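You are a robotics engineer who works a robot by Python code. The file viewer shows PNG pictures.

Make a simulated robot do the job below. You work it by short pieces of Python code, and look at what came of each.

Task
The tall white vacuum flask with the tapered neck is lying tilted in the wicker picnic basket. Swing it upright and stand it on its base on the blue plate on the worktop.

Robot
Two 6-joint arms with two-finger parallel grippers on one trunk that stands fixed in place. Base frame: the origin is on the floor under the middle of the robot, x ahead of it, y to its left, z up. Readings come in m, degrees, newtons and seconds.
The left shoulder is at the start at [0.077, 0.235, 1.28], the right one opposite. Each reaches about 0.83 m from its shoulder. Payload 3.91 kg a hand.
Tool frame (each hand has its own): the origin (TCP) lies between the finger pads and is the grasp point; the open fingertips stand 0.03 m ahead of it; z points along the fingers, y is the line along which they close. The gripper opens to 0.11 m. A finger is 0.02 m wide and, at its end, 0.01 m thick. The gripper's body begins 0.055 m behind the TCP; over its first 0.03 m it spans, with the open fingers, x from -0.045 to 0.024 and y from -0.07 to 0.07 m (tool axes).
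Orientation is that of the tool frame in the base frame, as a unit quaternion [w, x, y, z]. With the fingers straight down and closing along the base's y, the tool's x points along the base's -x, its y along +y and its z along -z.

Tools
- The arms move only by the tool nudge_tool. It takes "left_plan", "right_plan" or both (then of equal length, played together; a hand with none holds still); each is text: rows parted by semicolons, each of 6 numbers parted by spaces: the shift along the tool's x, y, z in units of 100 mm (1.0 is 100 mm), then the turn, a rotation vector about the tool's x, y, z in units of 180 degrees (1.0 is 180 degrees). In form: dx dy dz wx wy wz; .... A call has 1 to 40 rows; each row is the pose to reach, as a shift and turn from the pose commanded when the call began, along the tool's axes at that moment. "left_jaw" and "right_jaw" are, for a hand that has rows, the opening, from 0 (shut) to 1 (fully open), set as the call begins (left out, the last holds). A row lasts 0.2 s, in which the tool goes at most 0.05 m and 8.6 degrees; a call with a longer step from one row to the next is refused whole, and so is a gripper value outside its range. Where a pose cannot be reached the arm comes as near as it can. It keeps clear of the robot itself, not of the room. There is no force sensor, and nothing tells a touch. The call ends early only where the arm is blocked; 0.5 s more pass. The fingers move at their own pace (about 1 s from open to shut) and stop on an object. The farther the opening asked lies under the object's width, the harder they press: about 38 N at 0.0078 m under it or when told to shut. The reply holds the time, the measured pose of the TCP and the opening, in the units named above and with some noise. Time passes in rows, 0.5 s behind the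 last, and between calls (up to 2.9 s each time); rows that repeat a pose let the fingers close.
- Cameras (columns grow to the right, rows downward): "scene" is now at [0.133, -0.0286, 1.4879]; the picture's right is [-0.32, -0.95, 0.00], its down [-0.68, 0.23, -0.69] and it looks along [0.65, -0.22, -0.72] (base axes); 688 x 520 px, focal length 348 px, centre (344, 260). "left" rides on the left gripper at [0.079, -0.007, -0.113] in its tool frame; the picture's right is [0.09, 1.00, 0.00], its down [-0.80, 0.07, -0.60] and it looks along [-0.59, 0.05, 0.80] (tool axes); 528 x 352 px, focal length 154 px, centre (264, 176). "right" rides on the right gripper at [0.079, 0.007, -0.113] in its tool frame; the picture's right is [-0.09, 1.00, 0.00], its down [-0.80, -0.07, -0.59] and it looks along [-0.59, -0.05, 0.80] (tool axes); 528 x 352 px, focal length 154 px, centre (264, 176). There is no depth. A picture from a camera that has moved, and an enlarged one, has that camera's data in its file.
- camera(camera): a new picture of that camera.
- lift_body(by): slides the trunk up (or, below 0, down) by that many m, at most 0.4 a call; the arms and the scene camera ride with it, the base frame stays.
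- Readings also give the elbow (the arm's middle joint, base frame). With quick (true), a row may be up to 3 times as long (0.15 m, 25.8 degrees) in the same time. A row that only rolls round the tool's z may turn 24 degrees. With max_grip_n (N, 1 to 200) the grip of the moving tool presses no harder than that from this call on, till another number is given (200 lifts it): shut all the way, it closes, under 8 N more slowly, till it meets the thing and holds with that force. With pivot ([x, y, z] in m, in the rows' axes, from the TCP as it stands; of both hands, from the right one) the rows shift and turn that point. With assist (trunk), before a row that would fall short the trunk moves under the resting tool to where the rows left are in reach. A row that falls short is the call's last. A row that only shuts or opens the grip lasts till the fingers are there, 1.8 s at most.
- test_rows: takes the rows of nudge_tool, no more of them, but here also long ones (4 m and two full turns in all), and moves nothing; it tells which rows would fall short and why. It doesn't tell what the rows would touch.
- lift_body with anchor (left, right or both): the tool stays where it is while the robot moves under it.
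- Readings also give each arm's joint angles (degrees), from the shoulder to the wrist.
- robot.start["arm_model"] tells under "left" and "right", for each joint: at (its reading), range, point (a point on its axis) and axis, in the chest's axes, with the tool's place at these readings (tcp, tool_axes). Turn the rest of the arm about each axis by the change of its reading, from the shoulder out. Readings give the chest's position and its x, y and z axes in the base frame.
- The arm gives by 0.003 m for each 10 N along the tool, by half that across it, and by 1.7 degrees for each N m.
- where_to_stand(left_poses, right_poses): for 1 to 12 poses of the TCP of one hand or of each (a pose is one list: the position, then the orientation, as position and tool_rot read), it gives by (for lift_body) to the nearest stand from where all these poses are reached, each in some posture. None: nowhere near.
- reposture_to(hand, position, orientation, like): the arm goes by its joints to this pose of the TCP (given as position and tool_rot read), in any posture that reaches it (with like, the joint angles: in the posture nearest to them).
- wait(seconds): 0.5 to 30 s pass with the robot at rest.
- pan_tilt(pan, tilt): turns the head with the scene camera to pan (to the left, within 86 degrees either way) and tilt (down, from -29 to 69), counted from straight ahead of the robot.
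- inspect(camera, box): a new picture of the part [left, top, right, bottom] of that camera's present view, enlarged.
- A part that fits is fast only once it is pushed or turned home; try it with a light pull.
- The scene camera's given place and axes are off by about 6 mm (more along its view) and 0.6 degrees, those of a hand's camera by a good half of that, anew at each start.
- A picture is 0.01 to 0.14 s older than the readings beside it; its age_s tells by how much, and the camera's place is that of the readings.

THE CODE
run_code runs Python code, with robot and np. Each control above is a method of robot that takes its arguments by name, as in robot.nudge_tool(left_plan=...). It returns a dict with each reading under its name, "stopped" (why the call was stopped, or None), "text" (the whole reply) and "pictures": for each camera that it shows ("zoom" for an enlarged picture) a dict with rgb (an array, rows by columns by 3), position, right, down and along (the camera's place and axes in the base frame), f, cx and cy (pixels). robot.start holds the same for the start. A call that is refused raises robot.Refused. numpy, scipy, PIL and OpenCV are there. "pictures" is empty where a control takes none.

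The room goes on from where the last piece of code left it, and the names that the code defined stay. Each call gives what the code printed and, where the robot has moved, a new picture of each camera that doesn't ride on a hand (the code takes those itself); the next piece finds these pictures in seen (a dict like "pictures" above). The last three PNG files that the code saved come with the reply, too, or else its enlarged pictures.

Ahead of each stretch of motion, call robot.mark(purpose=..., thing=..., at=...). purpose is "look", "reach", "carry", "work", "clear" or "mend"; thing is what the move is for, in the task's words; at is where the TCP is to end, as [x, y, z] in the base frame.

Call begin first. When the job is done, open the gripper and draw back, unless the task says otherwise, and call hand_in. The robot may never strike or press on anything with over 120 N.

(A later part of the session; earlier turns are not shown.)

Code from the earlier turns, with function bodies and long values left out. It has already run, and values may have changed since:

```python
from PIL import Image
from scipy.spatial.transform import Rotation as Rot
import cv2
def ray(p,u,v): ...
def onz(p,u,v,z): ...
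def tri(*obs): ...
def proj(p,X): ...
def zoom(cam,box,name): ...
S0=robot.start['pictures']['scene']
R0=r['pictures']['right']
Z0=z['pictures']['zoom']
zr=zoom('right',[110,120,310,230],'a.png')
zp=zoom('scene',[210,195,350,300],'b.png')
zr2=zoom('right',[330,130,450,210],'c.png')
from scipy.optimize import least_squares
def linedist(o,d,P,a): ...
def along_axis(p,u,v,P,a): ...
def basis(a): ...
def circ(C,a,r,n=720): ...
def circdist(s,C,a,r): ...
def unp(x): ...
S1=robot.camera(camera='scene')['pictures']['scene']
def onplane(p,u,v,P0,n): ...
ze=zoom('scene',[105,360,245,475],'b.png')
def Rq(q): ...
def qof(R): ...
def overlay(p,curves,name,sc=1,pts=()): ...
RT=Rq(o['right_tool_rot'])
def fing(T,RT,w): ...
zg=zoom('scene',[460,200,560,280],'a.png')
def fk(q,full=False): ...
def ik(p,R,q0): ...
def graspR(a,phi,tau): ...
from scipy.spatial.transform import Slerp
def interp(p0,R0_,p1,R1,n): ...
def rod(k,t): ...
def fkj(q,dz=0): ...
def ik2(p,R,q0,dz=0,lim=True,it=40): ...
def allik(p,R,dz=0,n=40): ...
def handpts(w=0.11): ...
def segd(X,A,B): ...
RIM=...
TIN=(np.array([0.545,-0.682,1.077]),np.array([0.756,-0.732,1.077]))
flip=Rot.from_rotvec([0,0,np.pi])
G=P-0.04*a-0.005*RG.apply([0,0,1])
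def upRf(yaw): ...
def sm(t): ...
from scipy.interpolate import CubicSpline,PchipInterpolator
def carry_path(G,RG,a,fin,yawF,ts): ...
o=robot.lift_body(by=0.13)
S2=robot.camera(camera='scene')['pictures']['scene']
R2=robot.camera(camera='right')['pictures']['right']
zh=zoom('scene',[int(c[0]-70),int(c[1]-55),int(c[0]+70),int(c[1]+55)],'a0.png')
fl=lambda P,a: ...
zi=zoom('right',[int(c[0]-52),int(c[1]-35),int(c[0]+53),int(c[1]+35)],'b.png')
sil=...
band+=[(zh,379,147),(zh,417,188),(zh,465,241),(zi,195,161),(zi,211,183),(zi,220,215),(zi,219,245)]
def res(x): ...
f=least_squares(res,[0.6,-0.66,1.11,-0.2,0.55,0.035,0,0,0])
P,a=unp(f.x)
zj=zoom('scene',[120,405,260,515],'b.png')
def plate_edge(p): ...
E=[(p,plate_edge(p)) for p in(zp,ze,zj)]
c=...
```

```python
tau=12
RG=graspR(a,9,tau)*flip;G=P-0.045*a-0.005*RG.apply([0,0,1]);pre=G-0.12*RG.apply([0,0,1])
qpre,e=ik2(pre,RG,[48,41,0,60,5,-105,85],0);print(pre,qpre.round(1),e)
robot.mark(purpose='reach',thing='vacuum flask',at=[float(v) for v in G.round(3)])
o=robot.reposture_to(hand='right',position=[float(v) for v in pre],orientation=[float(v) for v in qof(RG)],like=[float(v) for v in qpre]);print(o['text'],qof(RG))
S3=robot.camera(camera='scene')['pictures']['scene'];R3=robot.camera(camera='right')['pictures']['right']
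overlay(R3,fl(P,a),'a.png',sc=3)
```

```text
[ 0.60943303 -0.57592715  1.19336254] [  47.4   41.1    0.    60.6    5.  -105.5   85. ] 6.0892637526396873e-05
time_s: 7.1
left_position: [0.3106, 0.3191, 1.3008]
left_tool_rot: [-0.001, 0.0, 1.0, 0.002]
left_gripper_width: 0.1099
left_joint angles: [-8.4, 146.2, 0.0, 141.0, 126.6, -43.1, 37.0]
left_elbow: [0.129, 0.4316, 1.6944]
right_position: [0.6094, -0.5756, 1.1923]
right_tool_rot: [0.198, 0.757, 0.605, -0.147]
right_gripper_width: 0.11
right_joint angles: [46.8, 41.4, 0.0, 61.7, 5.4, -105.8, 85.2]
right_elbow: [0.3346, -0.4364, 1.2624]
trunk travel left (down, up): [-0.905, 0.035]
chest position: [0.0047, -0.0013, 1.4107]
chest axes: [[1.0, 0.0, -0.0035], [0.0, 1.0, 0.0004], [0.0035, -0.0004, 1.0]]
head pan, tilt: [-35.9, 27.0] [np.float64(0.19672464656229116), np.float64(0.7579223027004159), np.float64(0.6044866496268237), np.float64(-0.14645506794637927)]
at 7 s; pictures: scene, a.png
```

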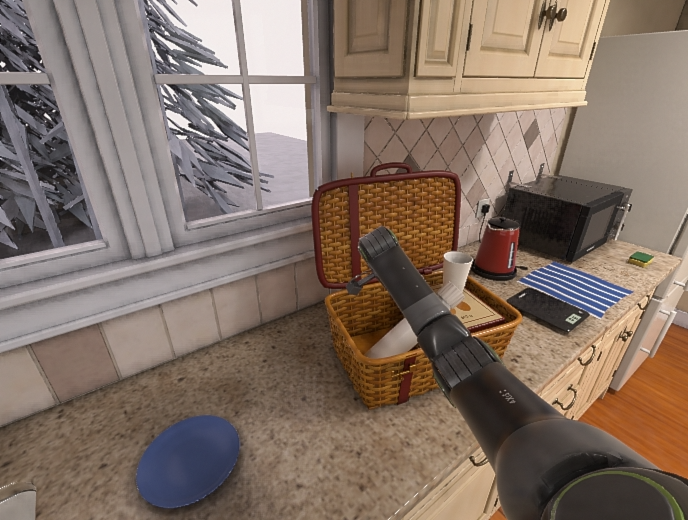

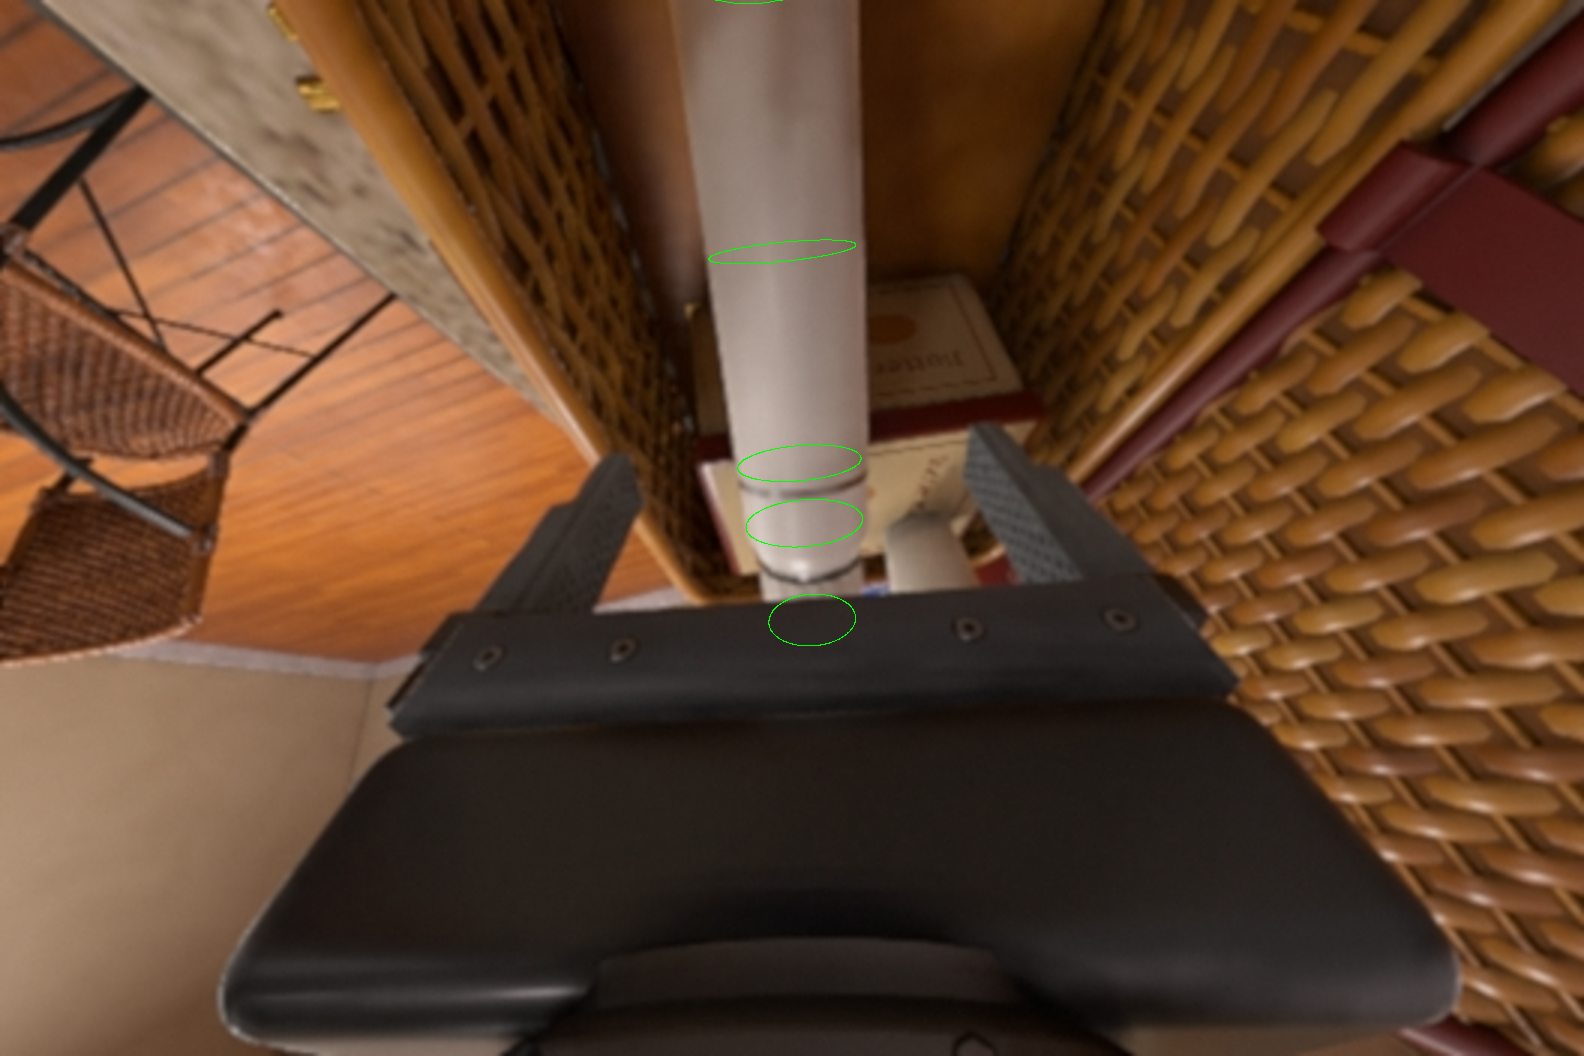

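```python
zk=zoom('right',[195,0,345,210],'a.png');print(zk['rgb'].shape,zk['f'],zk['cx'],zk['cy'])
sil+=[(R3,u/3,v/3) for u,v in[(672,5),(707,255),(738,480),(860,5),(865,245),(868,475)]]
band+=[(R3,u/3,v/3) for u,v in[(750,490),(800,494),(850,485)]]
def adj(cam,x):
    # mount error in camera axes: shift x[:3], turn x[3:]
    M=np.array([cam['right'],cam['down'],cam['along']]).T;M2=M@Rot.from_rotvec(x[3:]).as_matrix()
    c=dict(cam);c['position']=cam['position']+M@x[:3];c['right'],c['down'],c['along']=M2.T;return c
ishand=lambda c:c['position'][0]>0.2
pairs=[((Z0,260,484),(zr,387,124)),((Z0,324,353),(zr,384,188)),((Z0,567,459),(zr,143,96)),((zh,338,388),(zi,375,97)),((zh,338,388),(Z0,324,353))]
tipS=(zg,np.array([0.3472,-0.4872,1.3333])+RT.apply([0,0.06,0.03]),(143,470))
def res2(x):
    P,a=unp(x);out=[];A_=lambda s:(adj(s[0],x[6:12] if ishand(s[0]) else x[12:18]),s[1],s[2])
    for s in sil: out.append(abs(linedist(*ray(*A_(s)),P,a))-x[5])
    for s in band: out.append(circdist(A_(s),P,a,x[5]))
    for s1,s2 in pairs:
        (o1,d1),(o2,d2)=ray(*A_(s1)),ray(*A_(s2));out.append(0.5*linedist(o1,d1,o2,d2))
    oo,d=ray(*A_((tipS[0],*tipS[2])));out+=list(np.cross(tipS[1]-oo,d))
    return np.r_[out,x[6:9]*0.001/0.0025,x[9:12]*0.001/0.004,x[12:15]*0.001/0.004,x[15:18]*0.001/0.007]
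f2=least_squares(res2,np.r_[f.x[:6],np.zeros(12)],x_scale=0.01);print(f2.x.round(4),np.degrees(f2.x[3:5]),np.round(f2.fun,4))
P,a=unp(f2.x);print(P,a);eH,eS=f2.x[6:12],f2.x[12:18]
overlay(adj(zi,eH),[circ(P+s*a,a,0.0345) for s in (0,-0.22,-0.24)],'b.png',sc=2)
def rows(poses,p0,R0_):
    out=[]
    for p,R in poses:
        d=R0_.inv().apply(p-p0)*10;w=(R0_.inv()*R).as_rotvec()/np.pi;out.append(' '.join('%.4f'%v for v in np.r_[d,w]))
    return '; '.join(out)
cmd=(pre.copy(),RG)
RG2=graspR(a,9,tau)*flip;G2=P-0.045*a-0.004*RG2.apply([0,0,1]);print(G,G2,np.degrees((RG.inv()*RG2).as_rotvec()))
sl=Slerp([0,1],Rot.concatenate([RG,RG2]))
app=[(pre+(G2-pre)*t,sl(min(1,t*1.5))) for t in (0.1,0.28,0.5,0.7,0.86,0.96,1)]
print(robot.test_rows(right_plan=rows(app,*cmd))['text'])
```

```text
(352, 528, 3) 258.8 253.9 295.0
[ 0.6002 -0.6666  1.119  -0.2995  0.6898  0.0347 -0.0013 -0.0008  0.0007  0.0005 -0.0029 -0.0012 -0.0033 -0.0008 -0.005   0.0047  0.0024  0.0009] [-17.15844328  39.52115396] [-0.0001 -0.0001 -0.0001  0.0007  0.0003  0.002  -0.0008  0.0002  0.001  -0.0001  0.0004 -0.0006 -0.0005 -0.0006 -0.0015  0.0005 -0.0002 -0.0006  0.0002
 -0.0001 -0.     -0.0003 -0.0005 -0.001  -0.0011 -0.0001 -0.0001 -0.0002 -0.0012  0.0014  0.0007  0.0004  0.0002  0.0003  0.0008  0.0005  0.001   0.0008
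  0.0004  0.001   0.0009  0.0006 -0.0003 -0.0005  0.0004 -0.0008 -0.0006  0.0004 -0.0001  0.0002 -0.0005  0.0005  0.0001 -0.0004  0.0006 -0.0003  0.
 -0.0004 -0.0002 -0.0019  0.0002  0.0001 -0.0013 -0.0001  0.0002 -0.0004 -0.0005 -0.0003  0.0003  0.0001 -0.0007 -0.0003 -0.0008 -0.0002 -0.0013  0.0007
  0.0003  0.0001]
[ 0.60022125 -0.66659086  1.11899281] [-0.22757161 -0.73705713  0.63636307]
[ 0.61133283 -0.63295886  1.08779846] [ 0.61041339 -0.63150597  1.09386668] [ 0.14543341 -0.30472184  0.21809947]
every row is in reach
at 7 s; pictures: scene, a.png, b.png
```

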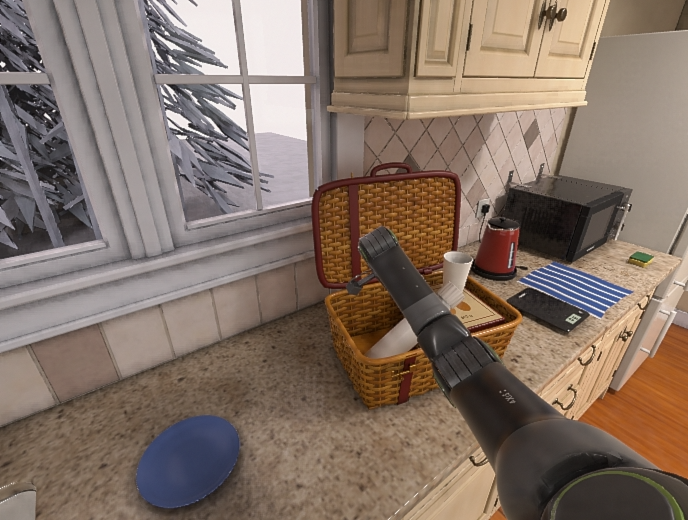

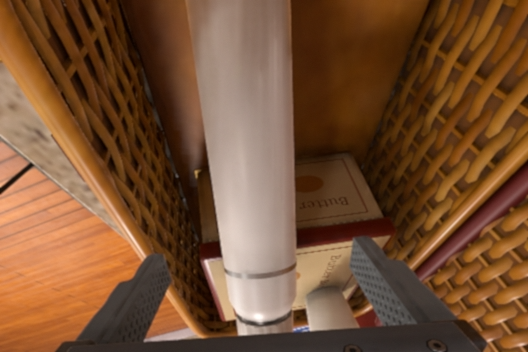

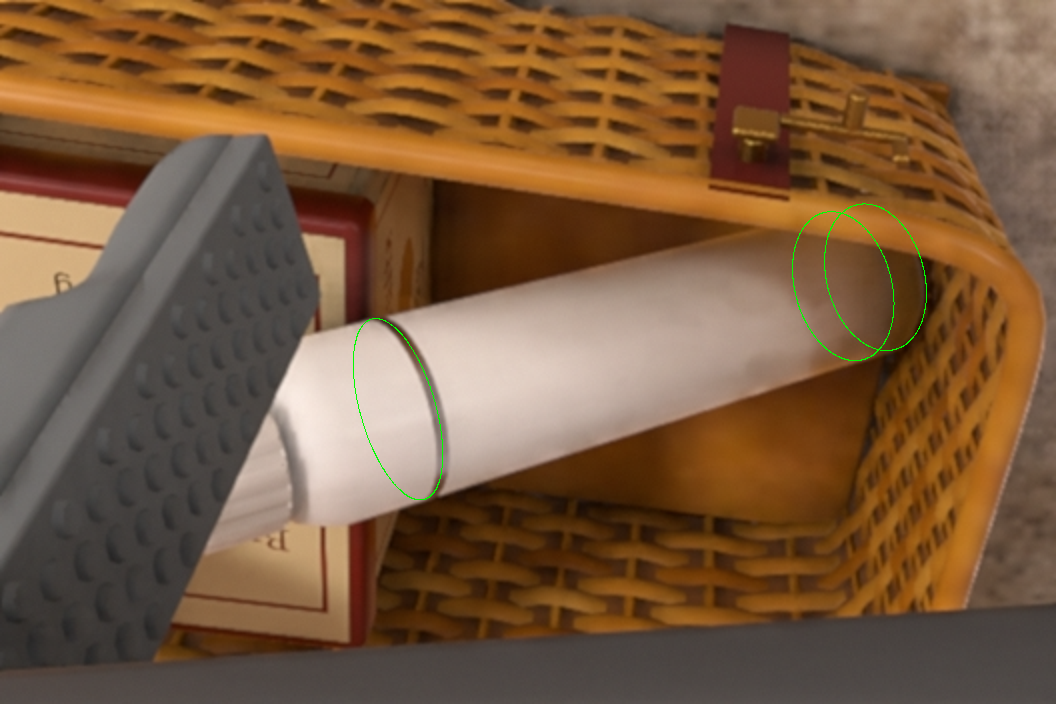

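```python
G2=P-0.05*a-0.004*RG2.apply([0,0,1])
app=[(pre+(G2-pre)*t,sl(min(1,t*1.5))) for t in (0.1,0.28,0.5,0.7,0.86,0.96,1)]
robot.mark(purpose='reach',thing='vacuum flask',at=[float(v) for v in G2.round(3)])
o=robot.nudge_tool(right_plan=rows(app,*cmd),right_jaw=0.9);cmd=app[-1]
def rep(o): print(o['stopped'],o['time_s'],o['right_position'],o['right_tool_rot'],o['right_gripper_width'],o['right_joint angles'],'err',(np.array(o['right_position'])-cmd[0]).round(4),np.degrees((Rq(o['right_tool_rot'])*cmd[1].inv()).as_rotvec()).round(2),o['chest position'])
rep(o)
R4=robot.camera(camera='right')['pictures']['right'];overlay(adj(R4,eH),fl(P,a),'a.png',sc=2)
zl=zoom('scene',[330,250,490,410],'b.png')
```

```text
None 8.9 [0.6129, -0.6284, 1.0895] [0.197, 0.757, 0.605, -0.148] 0.099 [46.5, 40.1, 0.0, 39.5, 4.4, -83.5, 84.2] err [ 0.0013 -0.0006 -0.0012] [0.12 0.06 0.37] [0.0046, -0.0016, 1.4107]
at 9 s; pictures: scene, a.png, b.png
```

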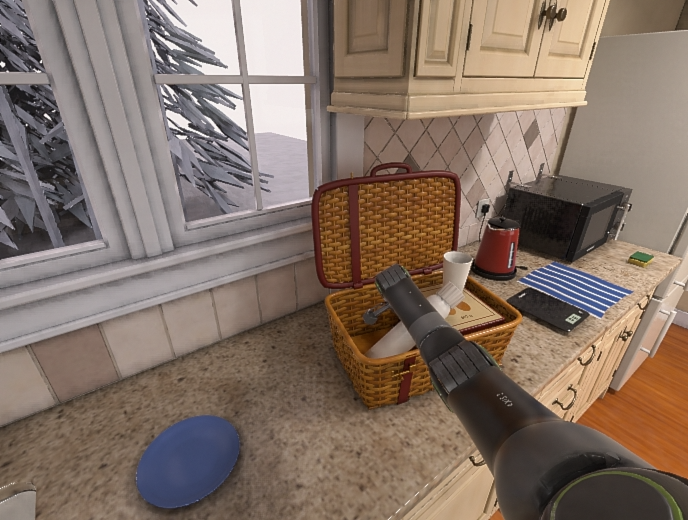

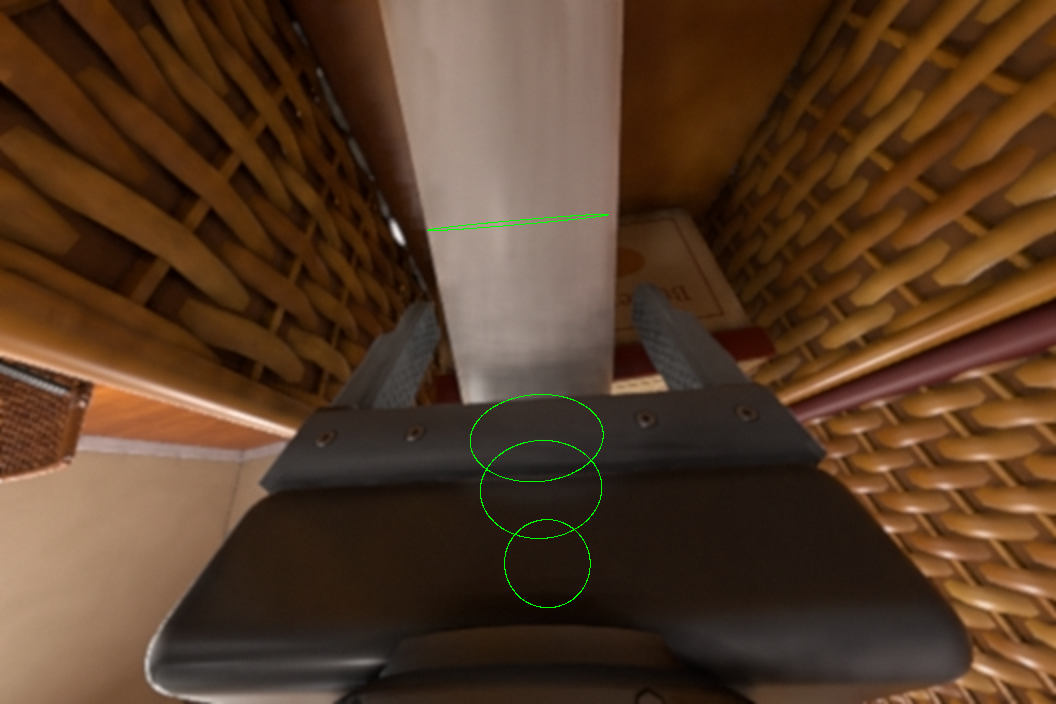

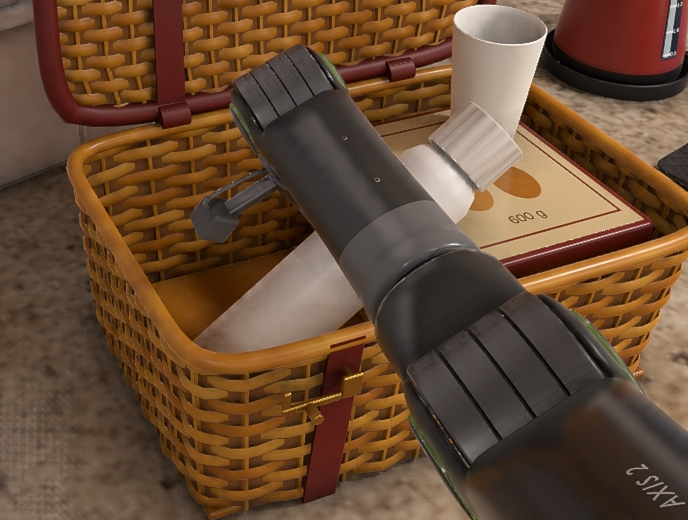

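```python
o=robot.nudge_tool(right_plan='0 0 0 0 0 0',right_jaw=0.0);rep(o)
R5=robot.camera(camera='right')['pictures']['right'];overlay(adj(R5,eH),fl(P,a),'a.png',sc=2)
zl=zoom('scene',[330,250,490,410],'b.png')
CH=np.array(o['chest position']);CA=np.array(o['chest axes']).T
G=cmd[0].copy();RG=cmd[1]
aT=RG.inv().apply(a);baseT=RG.inv().apply(P-0.236*a-G);print(aT,baseT)
def carry_path(G,RG,a,fin,yawF,ts):
    k=np.cross(a,[0,0,1.]);ang=np.arctan2(np.linalg.norm(k),a[2]);k/=np.linalg.norm(k)
    zu=(Rot.from_rotvec(k*ang)*RG).apply([0,0,1]);y0=np.degrees(np.arctan2(zu[1],zu[0]))
    tk=[0,0.15,0.3,0.45,0.6,0.75,0.88,1]
    X=PchipInterpolator(tk,[G[0],G[0]+0.001,G[0]+0.001,G[0]+0.002,0.622,0.652,0.682,fin[0]])
    Y=PchipInterpolator(tk,[G[1],G[1]+0.002,G[1]+0.008,-0.58,-0.45,-0.255,-0.115,fin[1]])
    Z=PchipInterpolator(tk,[G[2],G[2]+0.07,G[2]+0.185,1.35,1.355,1.315,1.235,fin[2]])
    SW=PchipInterpolator([0,0.15,0.3,0.45,1],[0,0.25,0.72,1,1])
    YW=PchipInterpolator(tk,[0,0.03,0.2,0.45,0.7,0.9,0.98,1])
    return [(np.array([X(t),Y(t),Z(t)]),Rot.from_rotvec([0,0,np.radians(yawF-y0)*YW(t)])*Rot.from_rotvec(k*ang*SW(t))*RG) for t in ts]
N=36;u=np.linspace(0,1,N+1)[1:]
v=np.minimum(1,np.minimum(0.25+u*6,0.2+(1-u)*5));ts=np.cumsum(v)/v.sum()
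fin=np.array([0.692,-0.068,1.185])
path=carry_path(G,RG,a,fin,35,ts);q=np.array(o['right_joint angles']);pp,Rp=G,RG
for t,(p,R) in zip(ts,path):
    q,e=ik2(p,R,q,0);pts=fkj(q,0)[2];X=p+R.apply(handpts(0.07));B=circ(p+R.apply(baseT),R.apply(aT),0.035,24)
    FL=np.linspace(p+R.apply(baseT),p+R.apply(aT)*0.155,30)
    print(round(t,2),p.round(3),q.round(0),round(e,3),'step',round(np.linalg.norm(p-pp),3),round(np.degrees((R*Rp.inv()).magnitude()),1),'hand-rim',round(min(segd(X,*r_).min() for r_ in RIM),3),'flask-rim',round(min(segd(FL,*r_).min() for r_ in RIM)-0.035,3),'base z,y',B[:,2].min().round(3),B[:,1].max().round(3));pp,Rp=p,R
print(robot.test_rows(right_plan=rows(path,*cmd))['text'])
```

```text
None 11.0 [0.6122, -0.6262, 1.0909] [0.196, 0.759, 0.603, -0.15] 0.0671 [46.1, 40.0, 0.0, 40.4, 4.2, -84.1, 84.7] err [0.0006 0.0016 0.0002] [ 0.08  0.23 -0.  ] [0.007, -0.0019, 1.4098]
[-0.9781476   0.         -0.20791169] [ 0.18193545 -0.          0.04267157]
0.01 [ 0.612 -0.628  1.095] [ 46.  40.   0.  41.   4. -85.  85.] 0.0 step 0.004 0.7 hand-rim 0.03 flask-rim 0.06 base z,y 0.945 -0.47
0.03 [ 0.612 -0.628  1.102] [ 46.  40.   0.  42.   2. -86.  84.] 0.0 step 0.007 1.1 hand-rim 0.035 flask-rim 0.061 base z,y 0.949 -0.472
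0.05 [ 0.612 -0.627  1.111] [ 46.  40.   0.  44.   1. -87.  84.] 0.0 step 0.01 1.7 hand-rim 0.042 flask-rim 0.061 base z,y 0.956 -0.474
0.08 [ 0.612 -0.627  1.125] [ 46.  40.   0.  47.  -1. -89.  83.] 0.0 step 0.013 2.5 hand-rim 0.051 flask-rim 0.062 base z,y 0.965 -0.478
0.11 [ 0.612 -0.627  1.141] [ 46.  40.   0.  50.  -4. -91.  82.] 0.0 step 0.016 3.2 hand-rim 0.054 flask-rim 0.062 base z,y 0.975 -0.483
0.15 [ 0.613 -0.626  1.158] [ 45.  40.   0.  53.  -7. -93.  80.] 0.0 step 0.017 3.6 hand-rim 0.059 flask-rim 0.061 base z,y 0.988 -0.489
0.18 [ 0.613 -0.625  1.179] [ 45.  40.   0.  57. -10. -94.  77.] 0.0 step 0.021 4.6 hand-rim 0.072 flask-rim 0.058 base z,y 1.003 -0.496
0.21 [ 0.613 -0.624  1.204] [ 43.  40.   0.  63. -14. -95.  73.] 0.0 step 0.025 6.6 hand-rim 0.088 flask-rim 0.054 base z,y 1.022 -0.507
0.24 [ 0.613 -0.623  1.231] [ 41.  41.   0.  69. -16. -94.  68.] 0.0 step 0.027 7.7 hand-rim 0.097 flask-rim 0.049 base z,y 1.044 -0.52
0.27 [ 0.613 -0.622  1.256] [ 39.  42.   0.  76. -18. -92.  63.] 0.0 step 0.025 7.9 hand-rim 0.108 flask-rim 0.045 base z,y 1.066 -0.534
0.3 [ 0.613 -0.62   1.277] [ 37.  44.   0.  81. -17. -89.  59.] 0.0 step 0.021 7.2 hand-rim 0.118 flask-rim 0.043 base z,y 1.087 -0.545
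0.33 [ 0.613 -0.616  1.297] [ 35.  46.   0.  86. -15. -86.  56.] 0.0 step 0.02 7.3 hand-rim 0.13 flask-rim 0.046 base z,y 1.106 -0.554
0.37 [ 0.613 -0.609  1.317] [ 32.  49.   0.  91. -11. -82.  54.] 0.0 step 0.021 8.0 hand-rim 0.142 flask-rim 0.054 base z,y 1.127 -0.559
0.4 [ 0.613 -0.6    1.334] [ 29.  52.   0.  96.  -7. -77.  52.] 0.0 step 0.02 8.0 hand-rim 0.152 flask-rim 0.064 base z,y 1.146 -0.56
0.43 [ 0.613 -0.589  1.346] [ 27.  56.   0.  99.  -1. -71.  52.] 0.0 step 0.016 7.7 hand-rim 0.16 flask-rim 0.073 base z,y 1.159 -0.555
0.46 [ 0.614 -0.576  1.351] [ 24.  59.   0. 101.   5. -66.  51.] 0.0 step 0.014 7.1 hand-rim 0.163 flask-rim 0.074 base z,y 1.164 -0.543
0.49 [ 0.615 -0.556  1.352] [ 22.  61.   0. 104.  11. -61.  49.] 0.0 step 0.02 7.1 hand-rim 0.166 flask-rim 0.072 base z,y 1.165 -0.524
0.52 [ 0.616 -0.53   1.354] [ 21.  62.   0. 106.  17. -57.  47.] 0.0 step 0.026 7.2 hand-rim 0.169 flask-rim 0.069 base z,y 1.167 -0.496
0.55 [ 0.618 -0.499  1.354] [ 21.  62.   0. 108.  22. -54.  43.] 0.0 step 0.031 7.1 hand-rim 0.173 flask-rim 0.057 base z,y 1.168 -0.466
0.58 [ 0.621 -0.467  1.355] [ 21.  61.   0. 110.  27. -52.  38.] 0.0 step 0.033 6.7 hand-rim 0.174 flask-rim 0.039 base z,y 1.168 -0.432
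0.62 [ 0.624 -0.433  1.354] [ 22.  58.   0. 111.  31. -51.  32.] 0.0 step 0.034 6.3 hand-rim 0.173 flask-rim 0.033 base z,y 1.168 -0.398
0.65 [ 0.629 -0.394  1.35 ] [ 24.  53.   0. 112.  35. -52.  25.] 0.0 step 0.04 6.3 hand-rim 0.168 flask-rim 0.041 base z,y 1.163 -0.358
0.68 [ 0.635 -0.351  1.341] [ 26.  47.   0. 113.  38. -53.  17.] 0.0 step 0.044 6.1 hand-rim 0.16 flask-rim 0.067 base z,y 1.154 -0.315
0.71 [ 0.643 -0.307  1.33 ] [ 28.  39.   0. 112.  39. -55.  10.] 0.0 step 0.045 5.5 hand-rim 0.156 flask-rim 0.103 base z,y 1.143 -0.271
0.74 [ 0.65  -0.266  1.319] [ 29.  32.   0. 111.  40. -57.   3.] 0.0 step 0.043 4.5 hand-rim 0.159 flask-rim 0.141 base z,y 1.132 -0.23
0.77 [ 0.657 -0.228  1.305] [ 30.  25.   0. 109.  39. -58.  -3.] 0.0 step 0.041 3.5 hand-rim 0.167 flask-rim 0.177 base z,y 1.118 -0.192
0.8 [ 0.665 -0.189  1.285] [ 30.  18.   0. 106.  37. -57.  -9.] 0.0 step 0.044 3.1 hand-rim 0.175 flask-rim 0.217 base z,y 1.098 -0.152
0.83 [ 0.673 -0.153  1.263] [ 30.  11.   0. 103.  37. -56. -16.] 0.0 step 0.043 2.6 hand-rim 0.186 flask-rim 0.253 base z,y 1.076 -0.116
0.87 [ 0.68  -0.124  1.243] [ 30.   6.   0.  99.  36. -54. -21.] 0.0 step 0.036 1.9 hand-rim 0.199 flask-rim 0.283 base z,y 1.056 -0.087
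0.9 [ 0.684 -0.105  1.227] [ 30.   3.   0.  96.  36. -52. -25.] 0.0 step 0.025 1.2 hand-rim 0.21 flask-rim 0.302 base z,y 1.04 -0.068
0.93 [ 0.687 -0.091  1.214] [ 30.   1.   0.  94.  37. -51. -28.] 0.0 step 0.02 0.9 hand-rim 0.217 flask-rim 0.317 base z,y 1.027 -0.054
0.95 [ 0.689 -0.08   1.204] [ 30.  -0.   0.  92.  37. -49. -30.] 0.0 step 0.015 0.6 hand-rim 0.222 flask-rim 0.328 base z,y 1.017 -0.043
0.97 [ 0.691 -0.074  1.196] [ 30.  -1.   0.  90.  37. -48. -32.] 0.0 step 0.01 0.4 hand-rim 0.225 flask-rim 0.334 base z,y 1.009 -0.037
0.98 [ 0.692 -0.07   1.191] [ 30.  -1.   0.  89.  38. -48. -33.] 0.0 step 0.007 0.2 hand-rim 0.227 flask-rim 0.338 base z,y 1.004 -0.033
0.99 [ 0.692 -0.069  1.187] [ 29.  -2.   0.  89.  38. -47. -34.] 0.0 step 0.004 0.1 hand-rim 0.227 flask-rim 0.339 base z,y 1.0 -0.031
1.0 [ 0.692 -0.068  1.185] [ 29.  -2.   0.  88.  38. -47. -34.] 0.0 step 0.002 0.0 hand-rim 0.227 flask-rim 0.34 base z,y 0.998 -0.031
every row is in reach
at 11 s; pictures: scene, a.png, b.png
```

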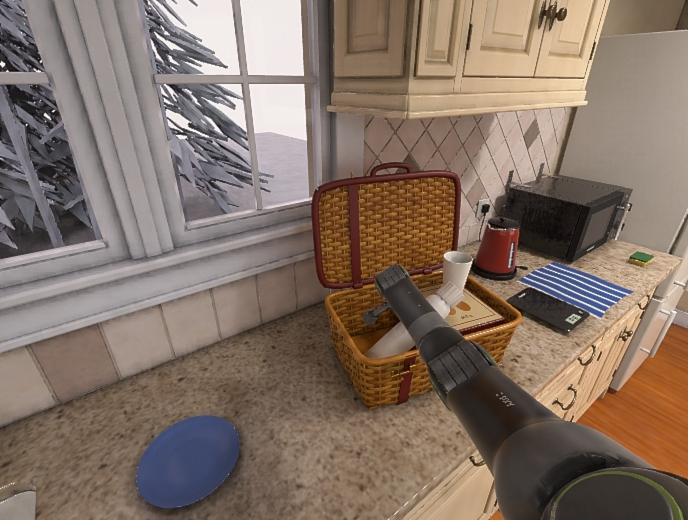

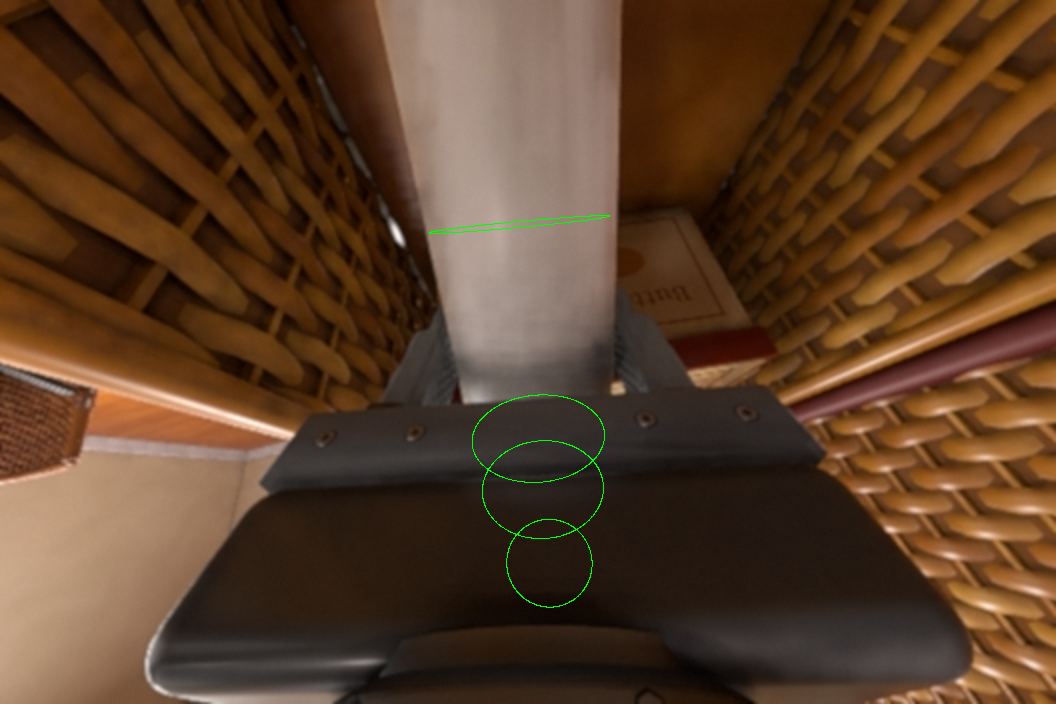

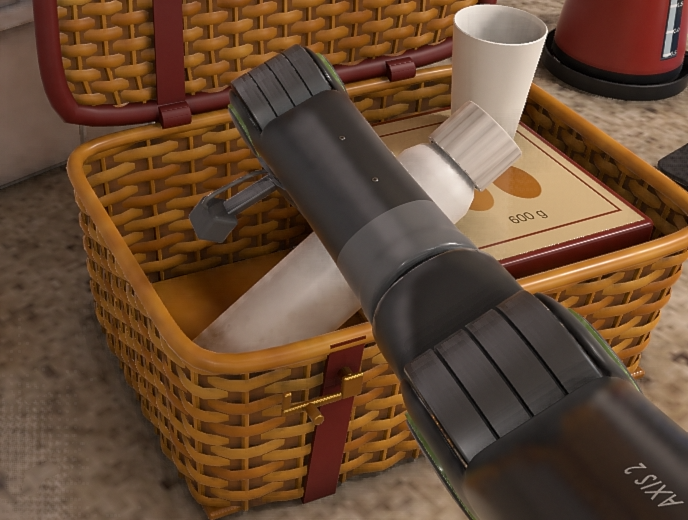

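```python
def ease(N,t0,t1,ra=3,rb=3):
    k=np.arange(1,N+1);v=np.minimum(1,np.minimum(k/(ra+0.5),(N+1-k)/(rb+0.5)));return t0+(t1-t0)*np.cumsum(v)/v.sum()
def steps(path,p0,R0_):
    out=[]
    for p,R in path: out.append((round(float(np.linalg.norm(p-p0)),3),round(float(np.degrees((R*R0_.inv()).magnitude())),1)));p0,R0_=p,R
    return out
p1=carry_path(G,RG,a,fin,35,ease(17,0,0.45,3,2));print(steps(p1,*cmd))
robot.mark(purpose='carry',thing='vacuum flask',at=[0.692,-0.068,1.135])
o=robot.nudge_tool(right_plan=rows(p1,*cmd));cmd=p1[-1];rep(o)
R6=robot.camera(camera='right')['pictures']['right'];Image.fromarray(R6['rgb']).resize((1056,704),Image.BICUBIC).save('a.png')
def flaskcurves(o,bT=None,aT_=None):
    bT=baseT if bT is None else bT;aT_=aT if aT_ is None else aT_
    p=np.array(o['right_position']);R=Rq(o['right_tool_rot']);b=p+R.apply(bT);ax=R.apply(aT_)
    return [circ(b+s*ax,ax,r_) for s,r_ in((0,.035),(0.1,.035),(0.236,.035),(0.341,.028))]
zm=zoom('scene',[290,120,570,380],'b0.png');overlay(adj(zm,eS),flaskcurves(o),'b.png',sc=2)
```

```text
[(0.003, 0.4), (0.006, 1.0), (0.01, 1.9), (0.014, 2.6), (0.015, 3.1), (0.017, 3.4), (0.019, 4.2), (0.024, 6.1), (0.026, 7.3), (0.025, 7.7), (0.022, 7.2), (0.019, 6.8), (0.02, 7.5), (0.02, 7.8), (0.017, 7.6), (0.011, 5.7), (0.005, 2.7)]
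None 14.7 [0.6146, -0.5802, 1.3514] [0.596, 0.254, 0.734, -0.206] 0.0671 [24.9, 57.9, 0.0, 101.0, 3.3, -67.4, 51.2] err [ 0.001  -0.0002  0.0014] [-0.07 -0.13  0.08] [0.0041, -0.0002, 1.4105]
at 15 s; pictures: scene, a.png, b0.png, b.png
```

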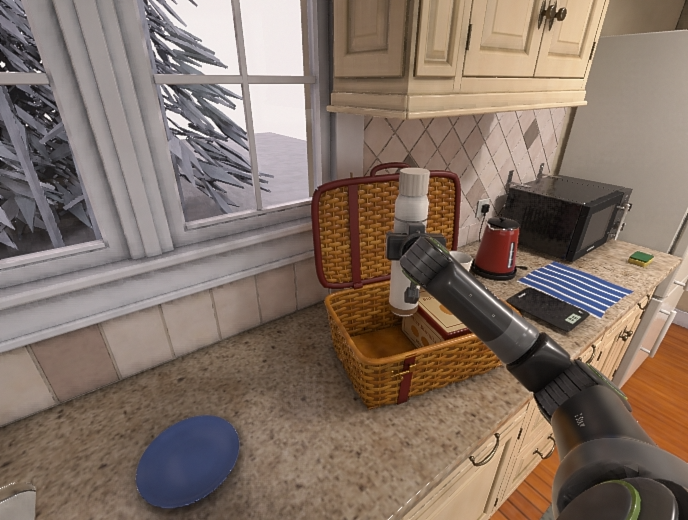

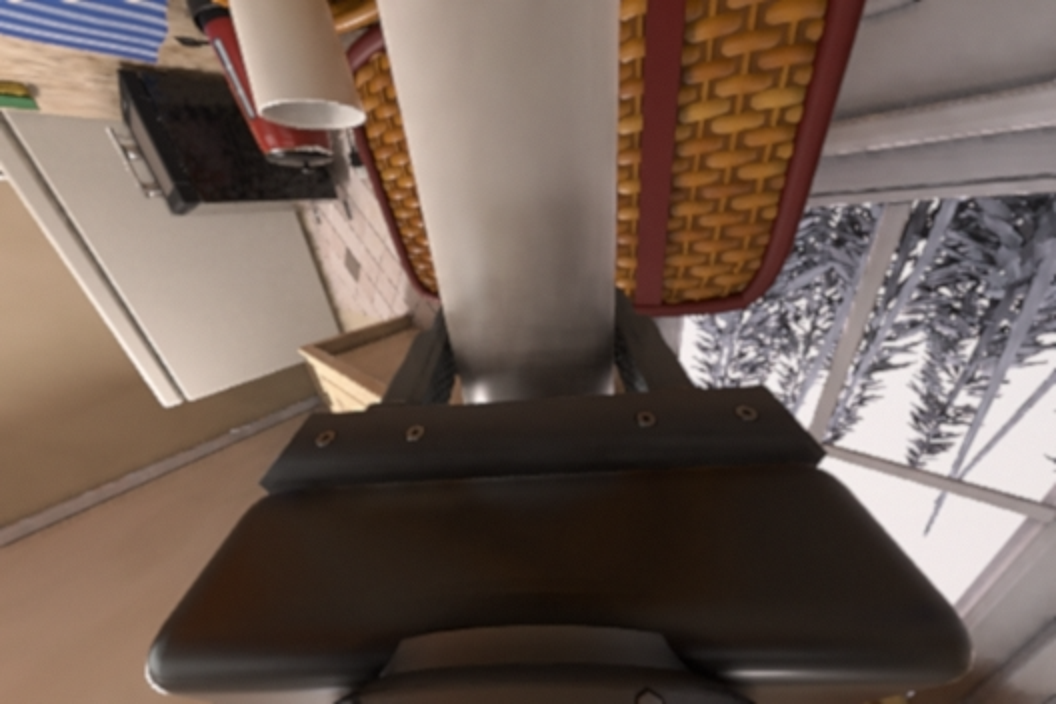

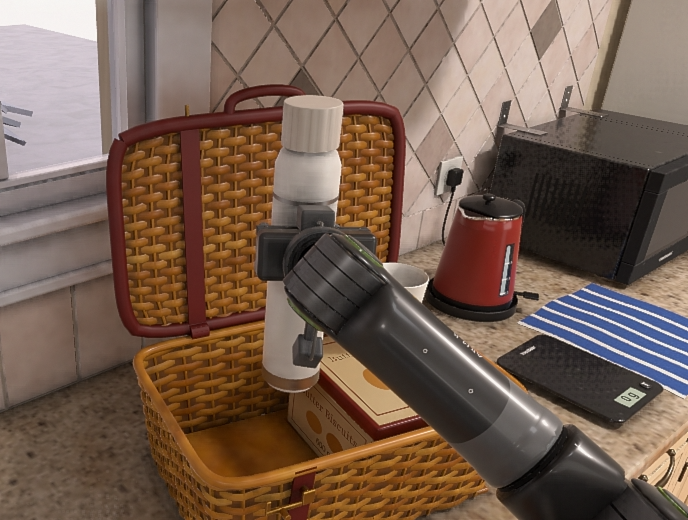

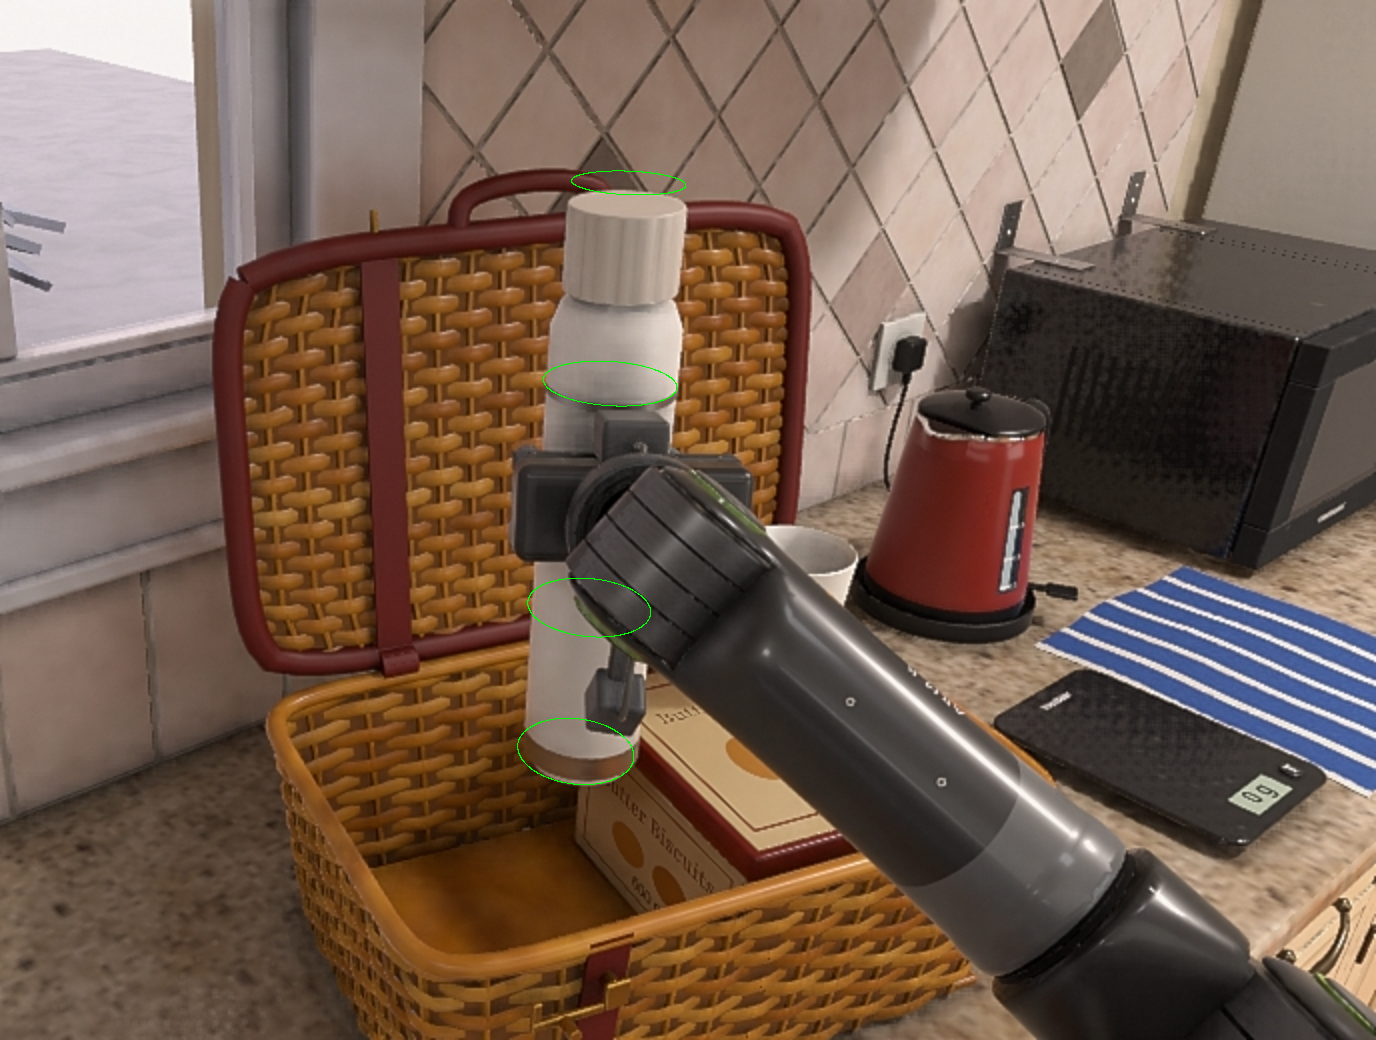

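```python
o6=o
zn=zoom('scene',[365,160,465,235],'a.png')
zo=zoom('scene',[360,255,460,330],'b.png')
zq=zoom('right',[170,0,340,210],'c.png')
```

```text
at 15 s; pictures: a.png, b.png, c.png
```

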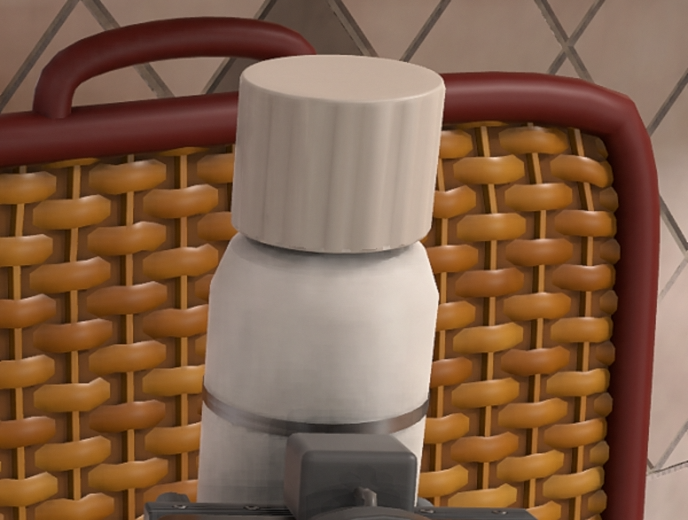

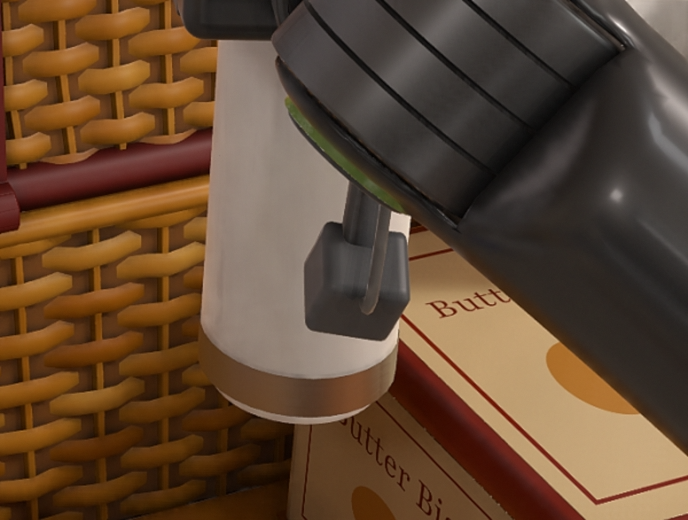

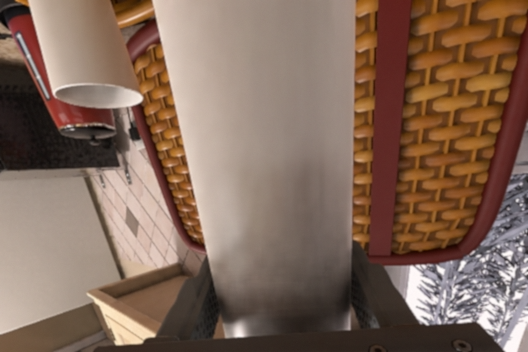

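```python
def edge_refine(p,u,v,w=6):
    im=cv2.GaussianBlur(p['rgb'].astype(np.float32),(0,0),1.0);row=im[max(0,v-2):v+3].mean(0)
    g=np.linalg.norm(np.diff(row,axis=0),axis=1);lo=u-w;i=lo+np.argmax(g[lo:u+w]);d=(g[i-1]-g[i+1])/(2*(g[i-1]-2*g[i]+g[i+1]))
    return (p,i+1+float(np.clip(d,-1,1)),v+0.5)
def totool(p,o):
    R=Rq(o['right_tool_rot']).inv();c=dict(p);c['position']=R.apply(p['position']-np.array(o['right_position']))
    for k in('right','down','along'):c[k]=R.apply(p[k])
    return c
obs=[]
for p,e,pts in[(zn,eS,[(209,300),(206,345),(198,490),(438,305),(434,350),(422,450)]),(zo,eS,[(216,48),(212,120),(208,190),(202,300),(399,335)]),(zq,eH,[(154,4),(171,80),(186,150),(203,235),(356,4),(355,80),(353,150),(352,225)])]:
    c=totool(adj(p,e),o6)
    for u,v in pts:
        s=edge_refine(p,u,v);obs.append((c,s[1],s[2]));print((u,round(s[1],1)),end=' ')
def unh(x):
    ax=np.array([-1,x[2],x[3]]);return np.array([0,x[0],x[1]]),ax/np.linalg.norm(ax)
def resh(x):
    C,ax=unh(x);return [abs(linedist(*ray(*s),C,ax))-x[4] for s in obs]
fh=least_squares(resh,[0,0.004,0,-0.21,0.035],x_scale=0.01);C,ax=unh(fh.x);print('\n',fh.x,fh.fun.round(4),'world axis',Rq(o6['right_tool_rot']).apply(ax),'tau',np.degrees(np.arctan(-fh.x[3])))
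czo=totool(adj(zo,eS),o6);czn=totool(adj(zn,eS),o6)
for nm,c,pts in[('foot',czo,[(222,396),(260,416),(305,423),(345,418),(372,402)]),('ringlow',czo,[(203,368),(240,402),(310,415),(360,407),(390,385)]),('ringtop',czo,[(203,328),(240,364),(305,379),(360,373),(395,350)]),('captop',czn,[(241,74),(290,59),(345,56),(410,65),(445,88),(400,100),(340,100),(280,92)])]:
    ff=least_squares(lambda x:[circdist((c,u,v),C+x[0]*ax,ax,x[1]) for u,v in pts],[-0.185 if nm!='captop' else 0.15,0.03],x_scale=0.01);print(nm,ff.x.round(4),ff.fun.round(4))
```

```text
(209, np.float64(208.8)) (206, np.float64(206.1)) (198, np.float64(197.2)) (438, np.float64(438.1)) (434, np.float64(433.2)) (422, np.float64(422.3)) (216, np.float64(217.8)) (212, np.float64(213.2)) (208, np.float64(208.9)) (202, np.float64(201.9)) (399, np.float64(397.7)) (154, np.float64(152.8)) (171, np.float64(169.6)) (186, np.float64(184.7)) (203, np.float64(203.1)) (356, np.float64(355.8)) (355, np.float64(354.2)) (353, np.float64(353.5)) (352, np.float64(352.3)) 
 [ 0.00080793 -0.00685239  0.00906891 -0.2391591   0.0334039 ] [ 0.0001  0.     -0.0001  0.0003  0.0004  0.0005 -0.0001 -0.0001 -0.0002 -0.0003  0.0011 -0.0003 -0.0005 -0.0006 -0.0009  0.0003  0.0001  0.0002  0.0001] world axis [-0.01666458  0.02385443  0.99957654] tau 13.450168580030697
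foot [-0.186   0.0314] [-0.0001 -0.0001 -0.      0.0002  0.    ]
ringlow [-0.1805  0.0345] [-0.0009  0.0002 -0.0002  0.0003  0.0006]
ringtop [-0.1654  0.0346] [-0.001  -0.0001 -0.0002  0.0004  0.0009]
captop [0.1453 0.0282] [ 0.0003 -0.0009 -0.0005 -0.0006  0.001  -0.0003 -0.001  -0.0011]
at 15 s; pictures: none, as the robot has not moved
```

```python
def ortho(p,z,x0,x1,y0,y1,r=0.003):
    xs,ys=np.meshgrid(np.arange(x0,x1,r),np.arange(y0,y1,r));X=np.c_[xs.ravel(),ys.ravel(),np.full(xs.size,z)]
    uv=(proj(p,X)-0.5).astype(np.float32).reshape(*xs.shape,2)
    g=cv2.cvtColor(p['rgb'],cv2.COLOR_RGB2GRAY).astype(np.float32);im=cv2.remap(g,uv[...,0],uv[...,1],cv2.INTER_CUBIC)
    return cv2.GaussianBlur(im,(0,0),1.2)-cv2.GaussianBlur(im,(0,0),6)
def ncc(A,B): A=A-A.mean();B=B-B.mean();return (A*B).sum()/np.sqrt((A*A).sum()*(B*B).sum())
cams=dict(S0=adj(S0,eS),S1=adj(S1,eS),S2=adj(S2,eS),R0=adj(R0,eH),R2=adj(R2,eH))
zs=np.arange(0.905,0.965,0.001)
for box in[(0.40,0.50,-0.42,-0.25),(0.42,0.56,-0.12,0.05)]:
  for n1,n2 in[('S0','S2'),('S0','R0'),('S0','R2'),('R0','R2')]:
    sc=[ncc(ortho(cams[n1],z,*box),ortho(cams[n2],z,*box)) for z in zs];print(box,n1,n2,zs[np.argmax(sc)].round(3),round(float(max(sc)),2))
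zr2e=(zr2,np.array([(152,168),(200,143),(250,133),(310,146),(331,185),(315,230),(272,270)]))
obsP=[(adj(p,eS),u,v) for p,c in E for u,v in c[::3]]+[(adj(zr2,eH),u,v) for u,v in zr2e[1]]*2
def resp(x): return [np.hypot(*(onz(*s,x[2])[:2]-x[:2]))-x[3] for s in obsP]
fp=least_squares(resp,[0.69,-0.07,0.955,0.1],x_scale=0.01);print('plate rim',fp.x.round(4),np.abs(fp.fun).max())
```

```text
(0.4, 0.5, -0.42, -0.25) S0 S2 0.955 0.46
(0.4, 0.5, -0.42, -0.25) S0 R0 0.94 0.88
(0.4, 0.5, -0.42, -0.25) S0 R2 0.94 0.95
(0.4, 0.5, -0.42, -0.25) R0 R2 0.925 0.98
(0.42, 0.56, -0.12, 0.05) S0 S2 0.933 0.08
(0.42, 0.56, -0.12, 0.05) S0 R0 0.941 0.89
(0.42, 0.56, -0.12, 0.05) S0 R2 0.942 0.91
(0.42, 0.56, -0.12, 0.05) R0 R2 0.93 0.94
plate rim [ 0.6929 -0.0663  0.9593  0.0996] 0.0028605477291267917
at 15 s; pictures: none, as the robot has not moved
```

```python
def level(R,ax):
    w=R.apply(ax);k=np.cross(w,[0,0,1.]);n=np.linalg.norm(k);return Rot.from_rotvec(k/n*np.arctan2(n,w[2]))*R
C=np.array([0,0.0008,-0.005]);footT=C-0.186*ax
PL=np.array([0.693,-0.066])
RF0=carry_path(G,RG,a,fin,35,[1.0])[0][1];RF=level(RF0,ax);dR=(RF0.inv()*RF).as_rotvec()
fin=np.r_[PL,0.982]-RF.apply(footT);print(fin,np.degrees(dR))
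ts=ease(22,0.45,1,2,4)
p2=[(p,R*Rot.from_rotvec(dR*sm((t-0.45)/0.45))) for t,(p,R) in zip(ts,carry_path(G,RG,a,fin,35,ts))]
print(steps(p2,*cmd));t=robot.test_rows(right_plan=rows(p2,*cmd))['text'];print(t)
assert 'every row is in reach' in t
robot.mark(purpose='carry',thing='vacuum flask',at=[float(fin[0].round(3)),float(fin[1].round(3)),1.133])
o=robot.nudge_tool(right_plan=rows(p2,*cmd));cmd=p2[-1];rep(o);o7=o
S7=robot.camera(camera='scene')['pictures']['scene']
c=proj(S7,cmd[0]);print(c)
zs7=zoom('scene',[30,280,330,519],'a.png')
L7=robot.camera(camera='left')['pictures']['left'];Image.fromarray(L7['rgb']).resize((1056,704),Image.BICUBIC).save('b.png')
R7=robot.camera(camera='right')['pictures']['right'];Image.fromarray(R7['rgb']).resize((1056,704),Image.BICUBIC).save('c.png')
```

```text
[ 0.69743662 -0.06385817  1.16682999] [-0.10507847  1.45013097  0.49435533]
[(0.005, 2.5), (0.014, 5.2), (0.023, 6.5), (0.027, 6.4), (0.029, 6.2), (0.03, 5.9), (0.032, 5.7), (0.037, 5.7), (0.04, 5.5), (0.041, 4.9), (0.039, 4.1), (0.037, 3.2), (0.039, 2.9), (0.039, 2.5), (0.036, 2.0), (0.029, 1.3), (0.024, 0.9), (0.022, 0.8), (0.018, 0.5), (0.012, 0.3), (0.007, 0.1), (0.004, 0.0)]
every row is in reach
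None 20.4 [0.6964, -0.0639, 1.1664] [0.589, -0.234, 0.751, 0.187] 0.0671 [29.4, -2.1, 0.0, 85.4, 37.9, -45.7, -35.2] err [-0.001  -0.     -0.0004] [-0.31  0.08 -0.14] [0.0053, 0.0006, 1.4096]
[164.28599227 380.57900834]
at 20 s; pictures: scene, a.png, b.png, c.png
```

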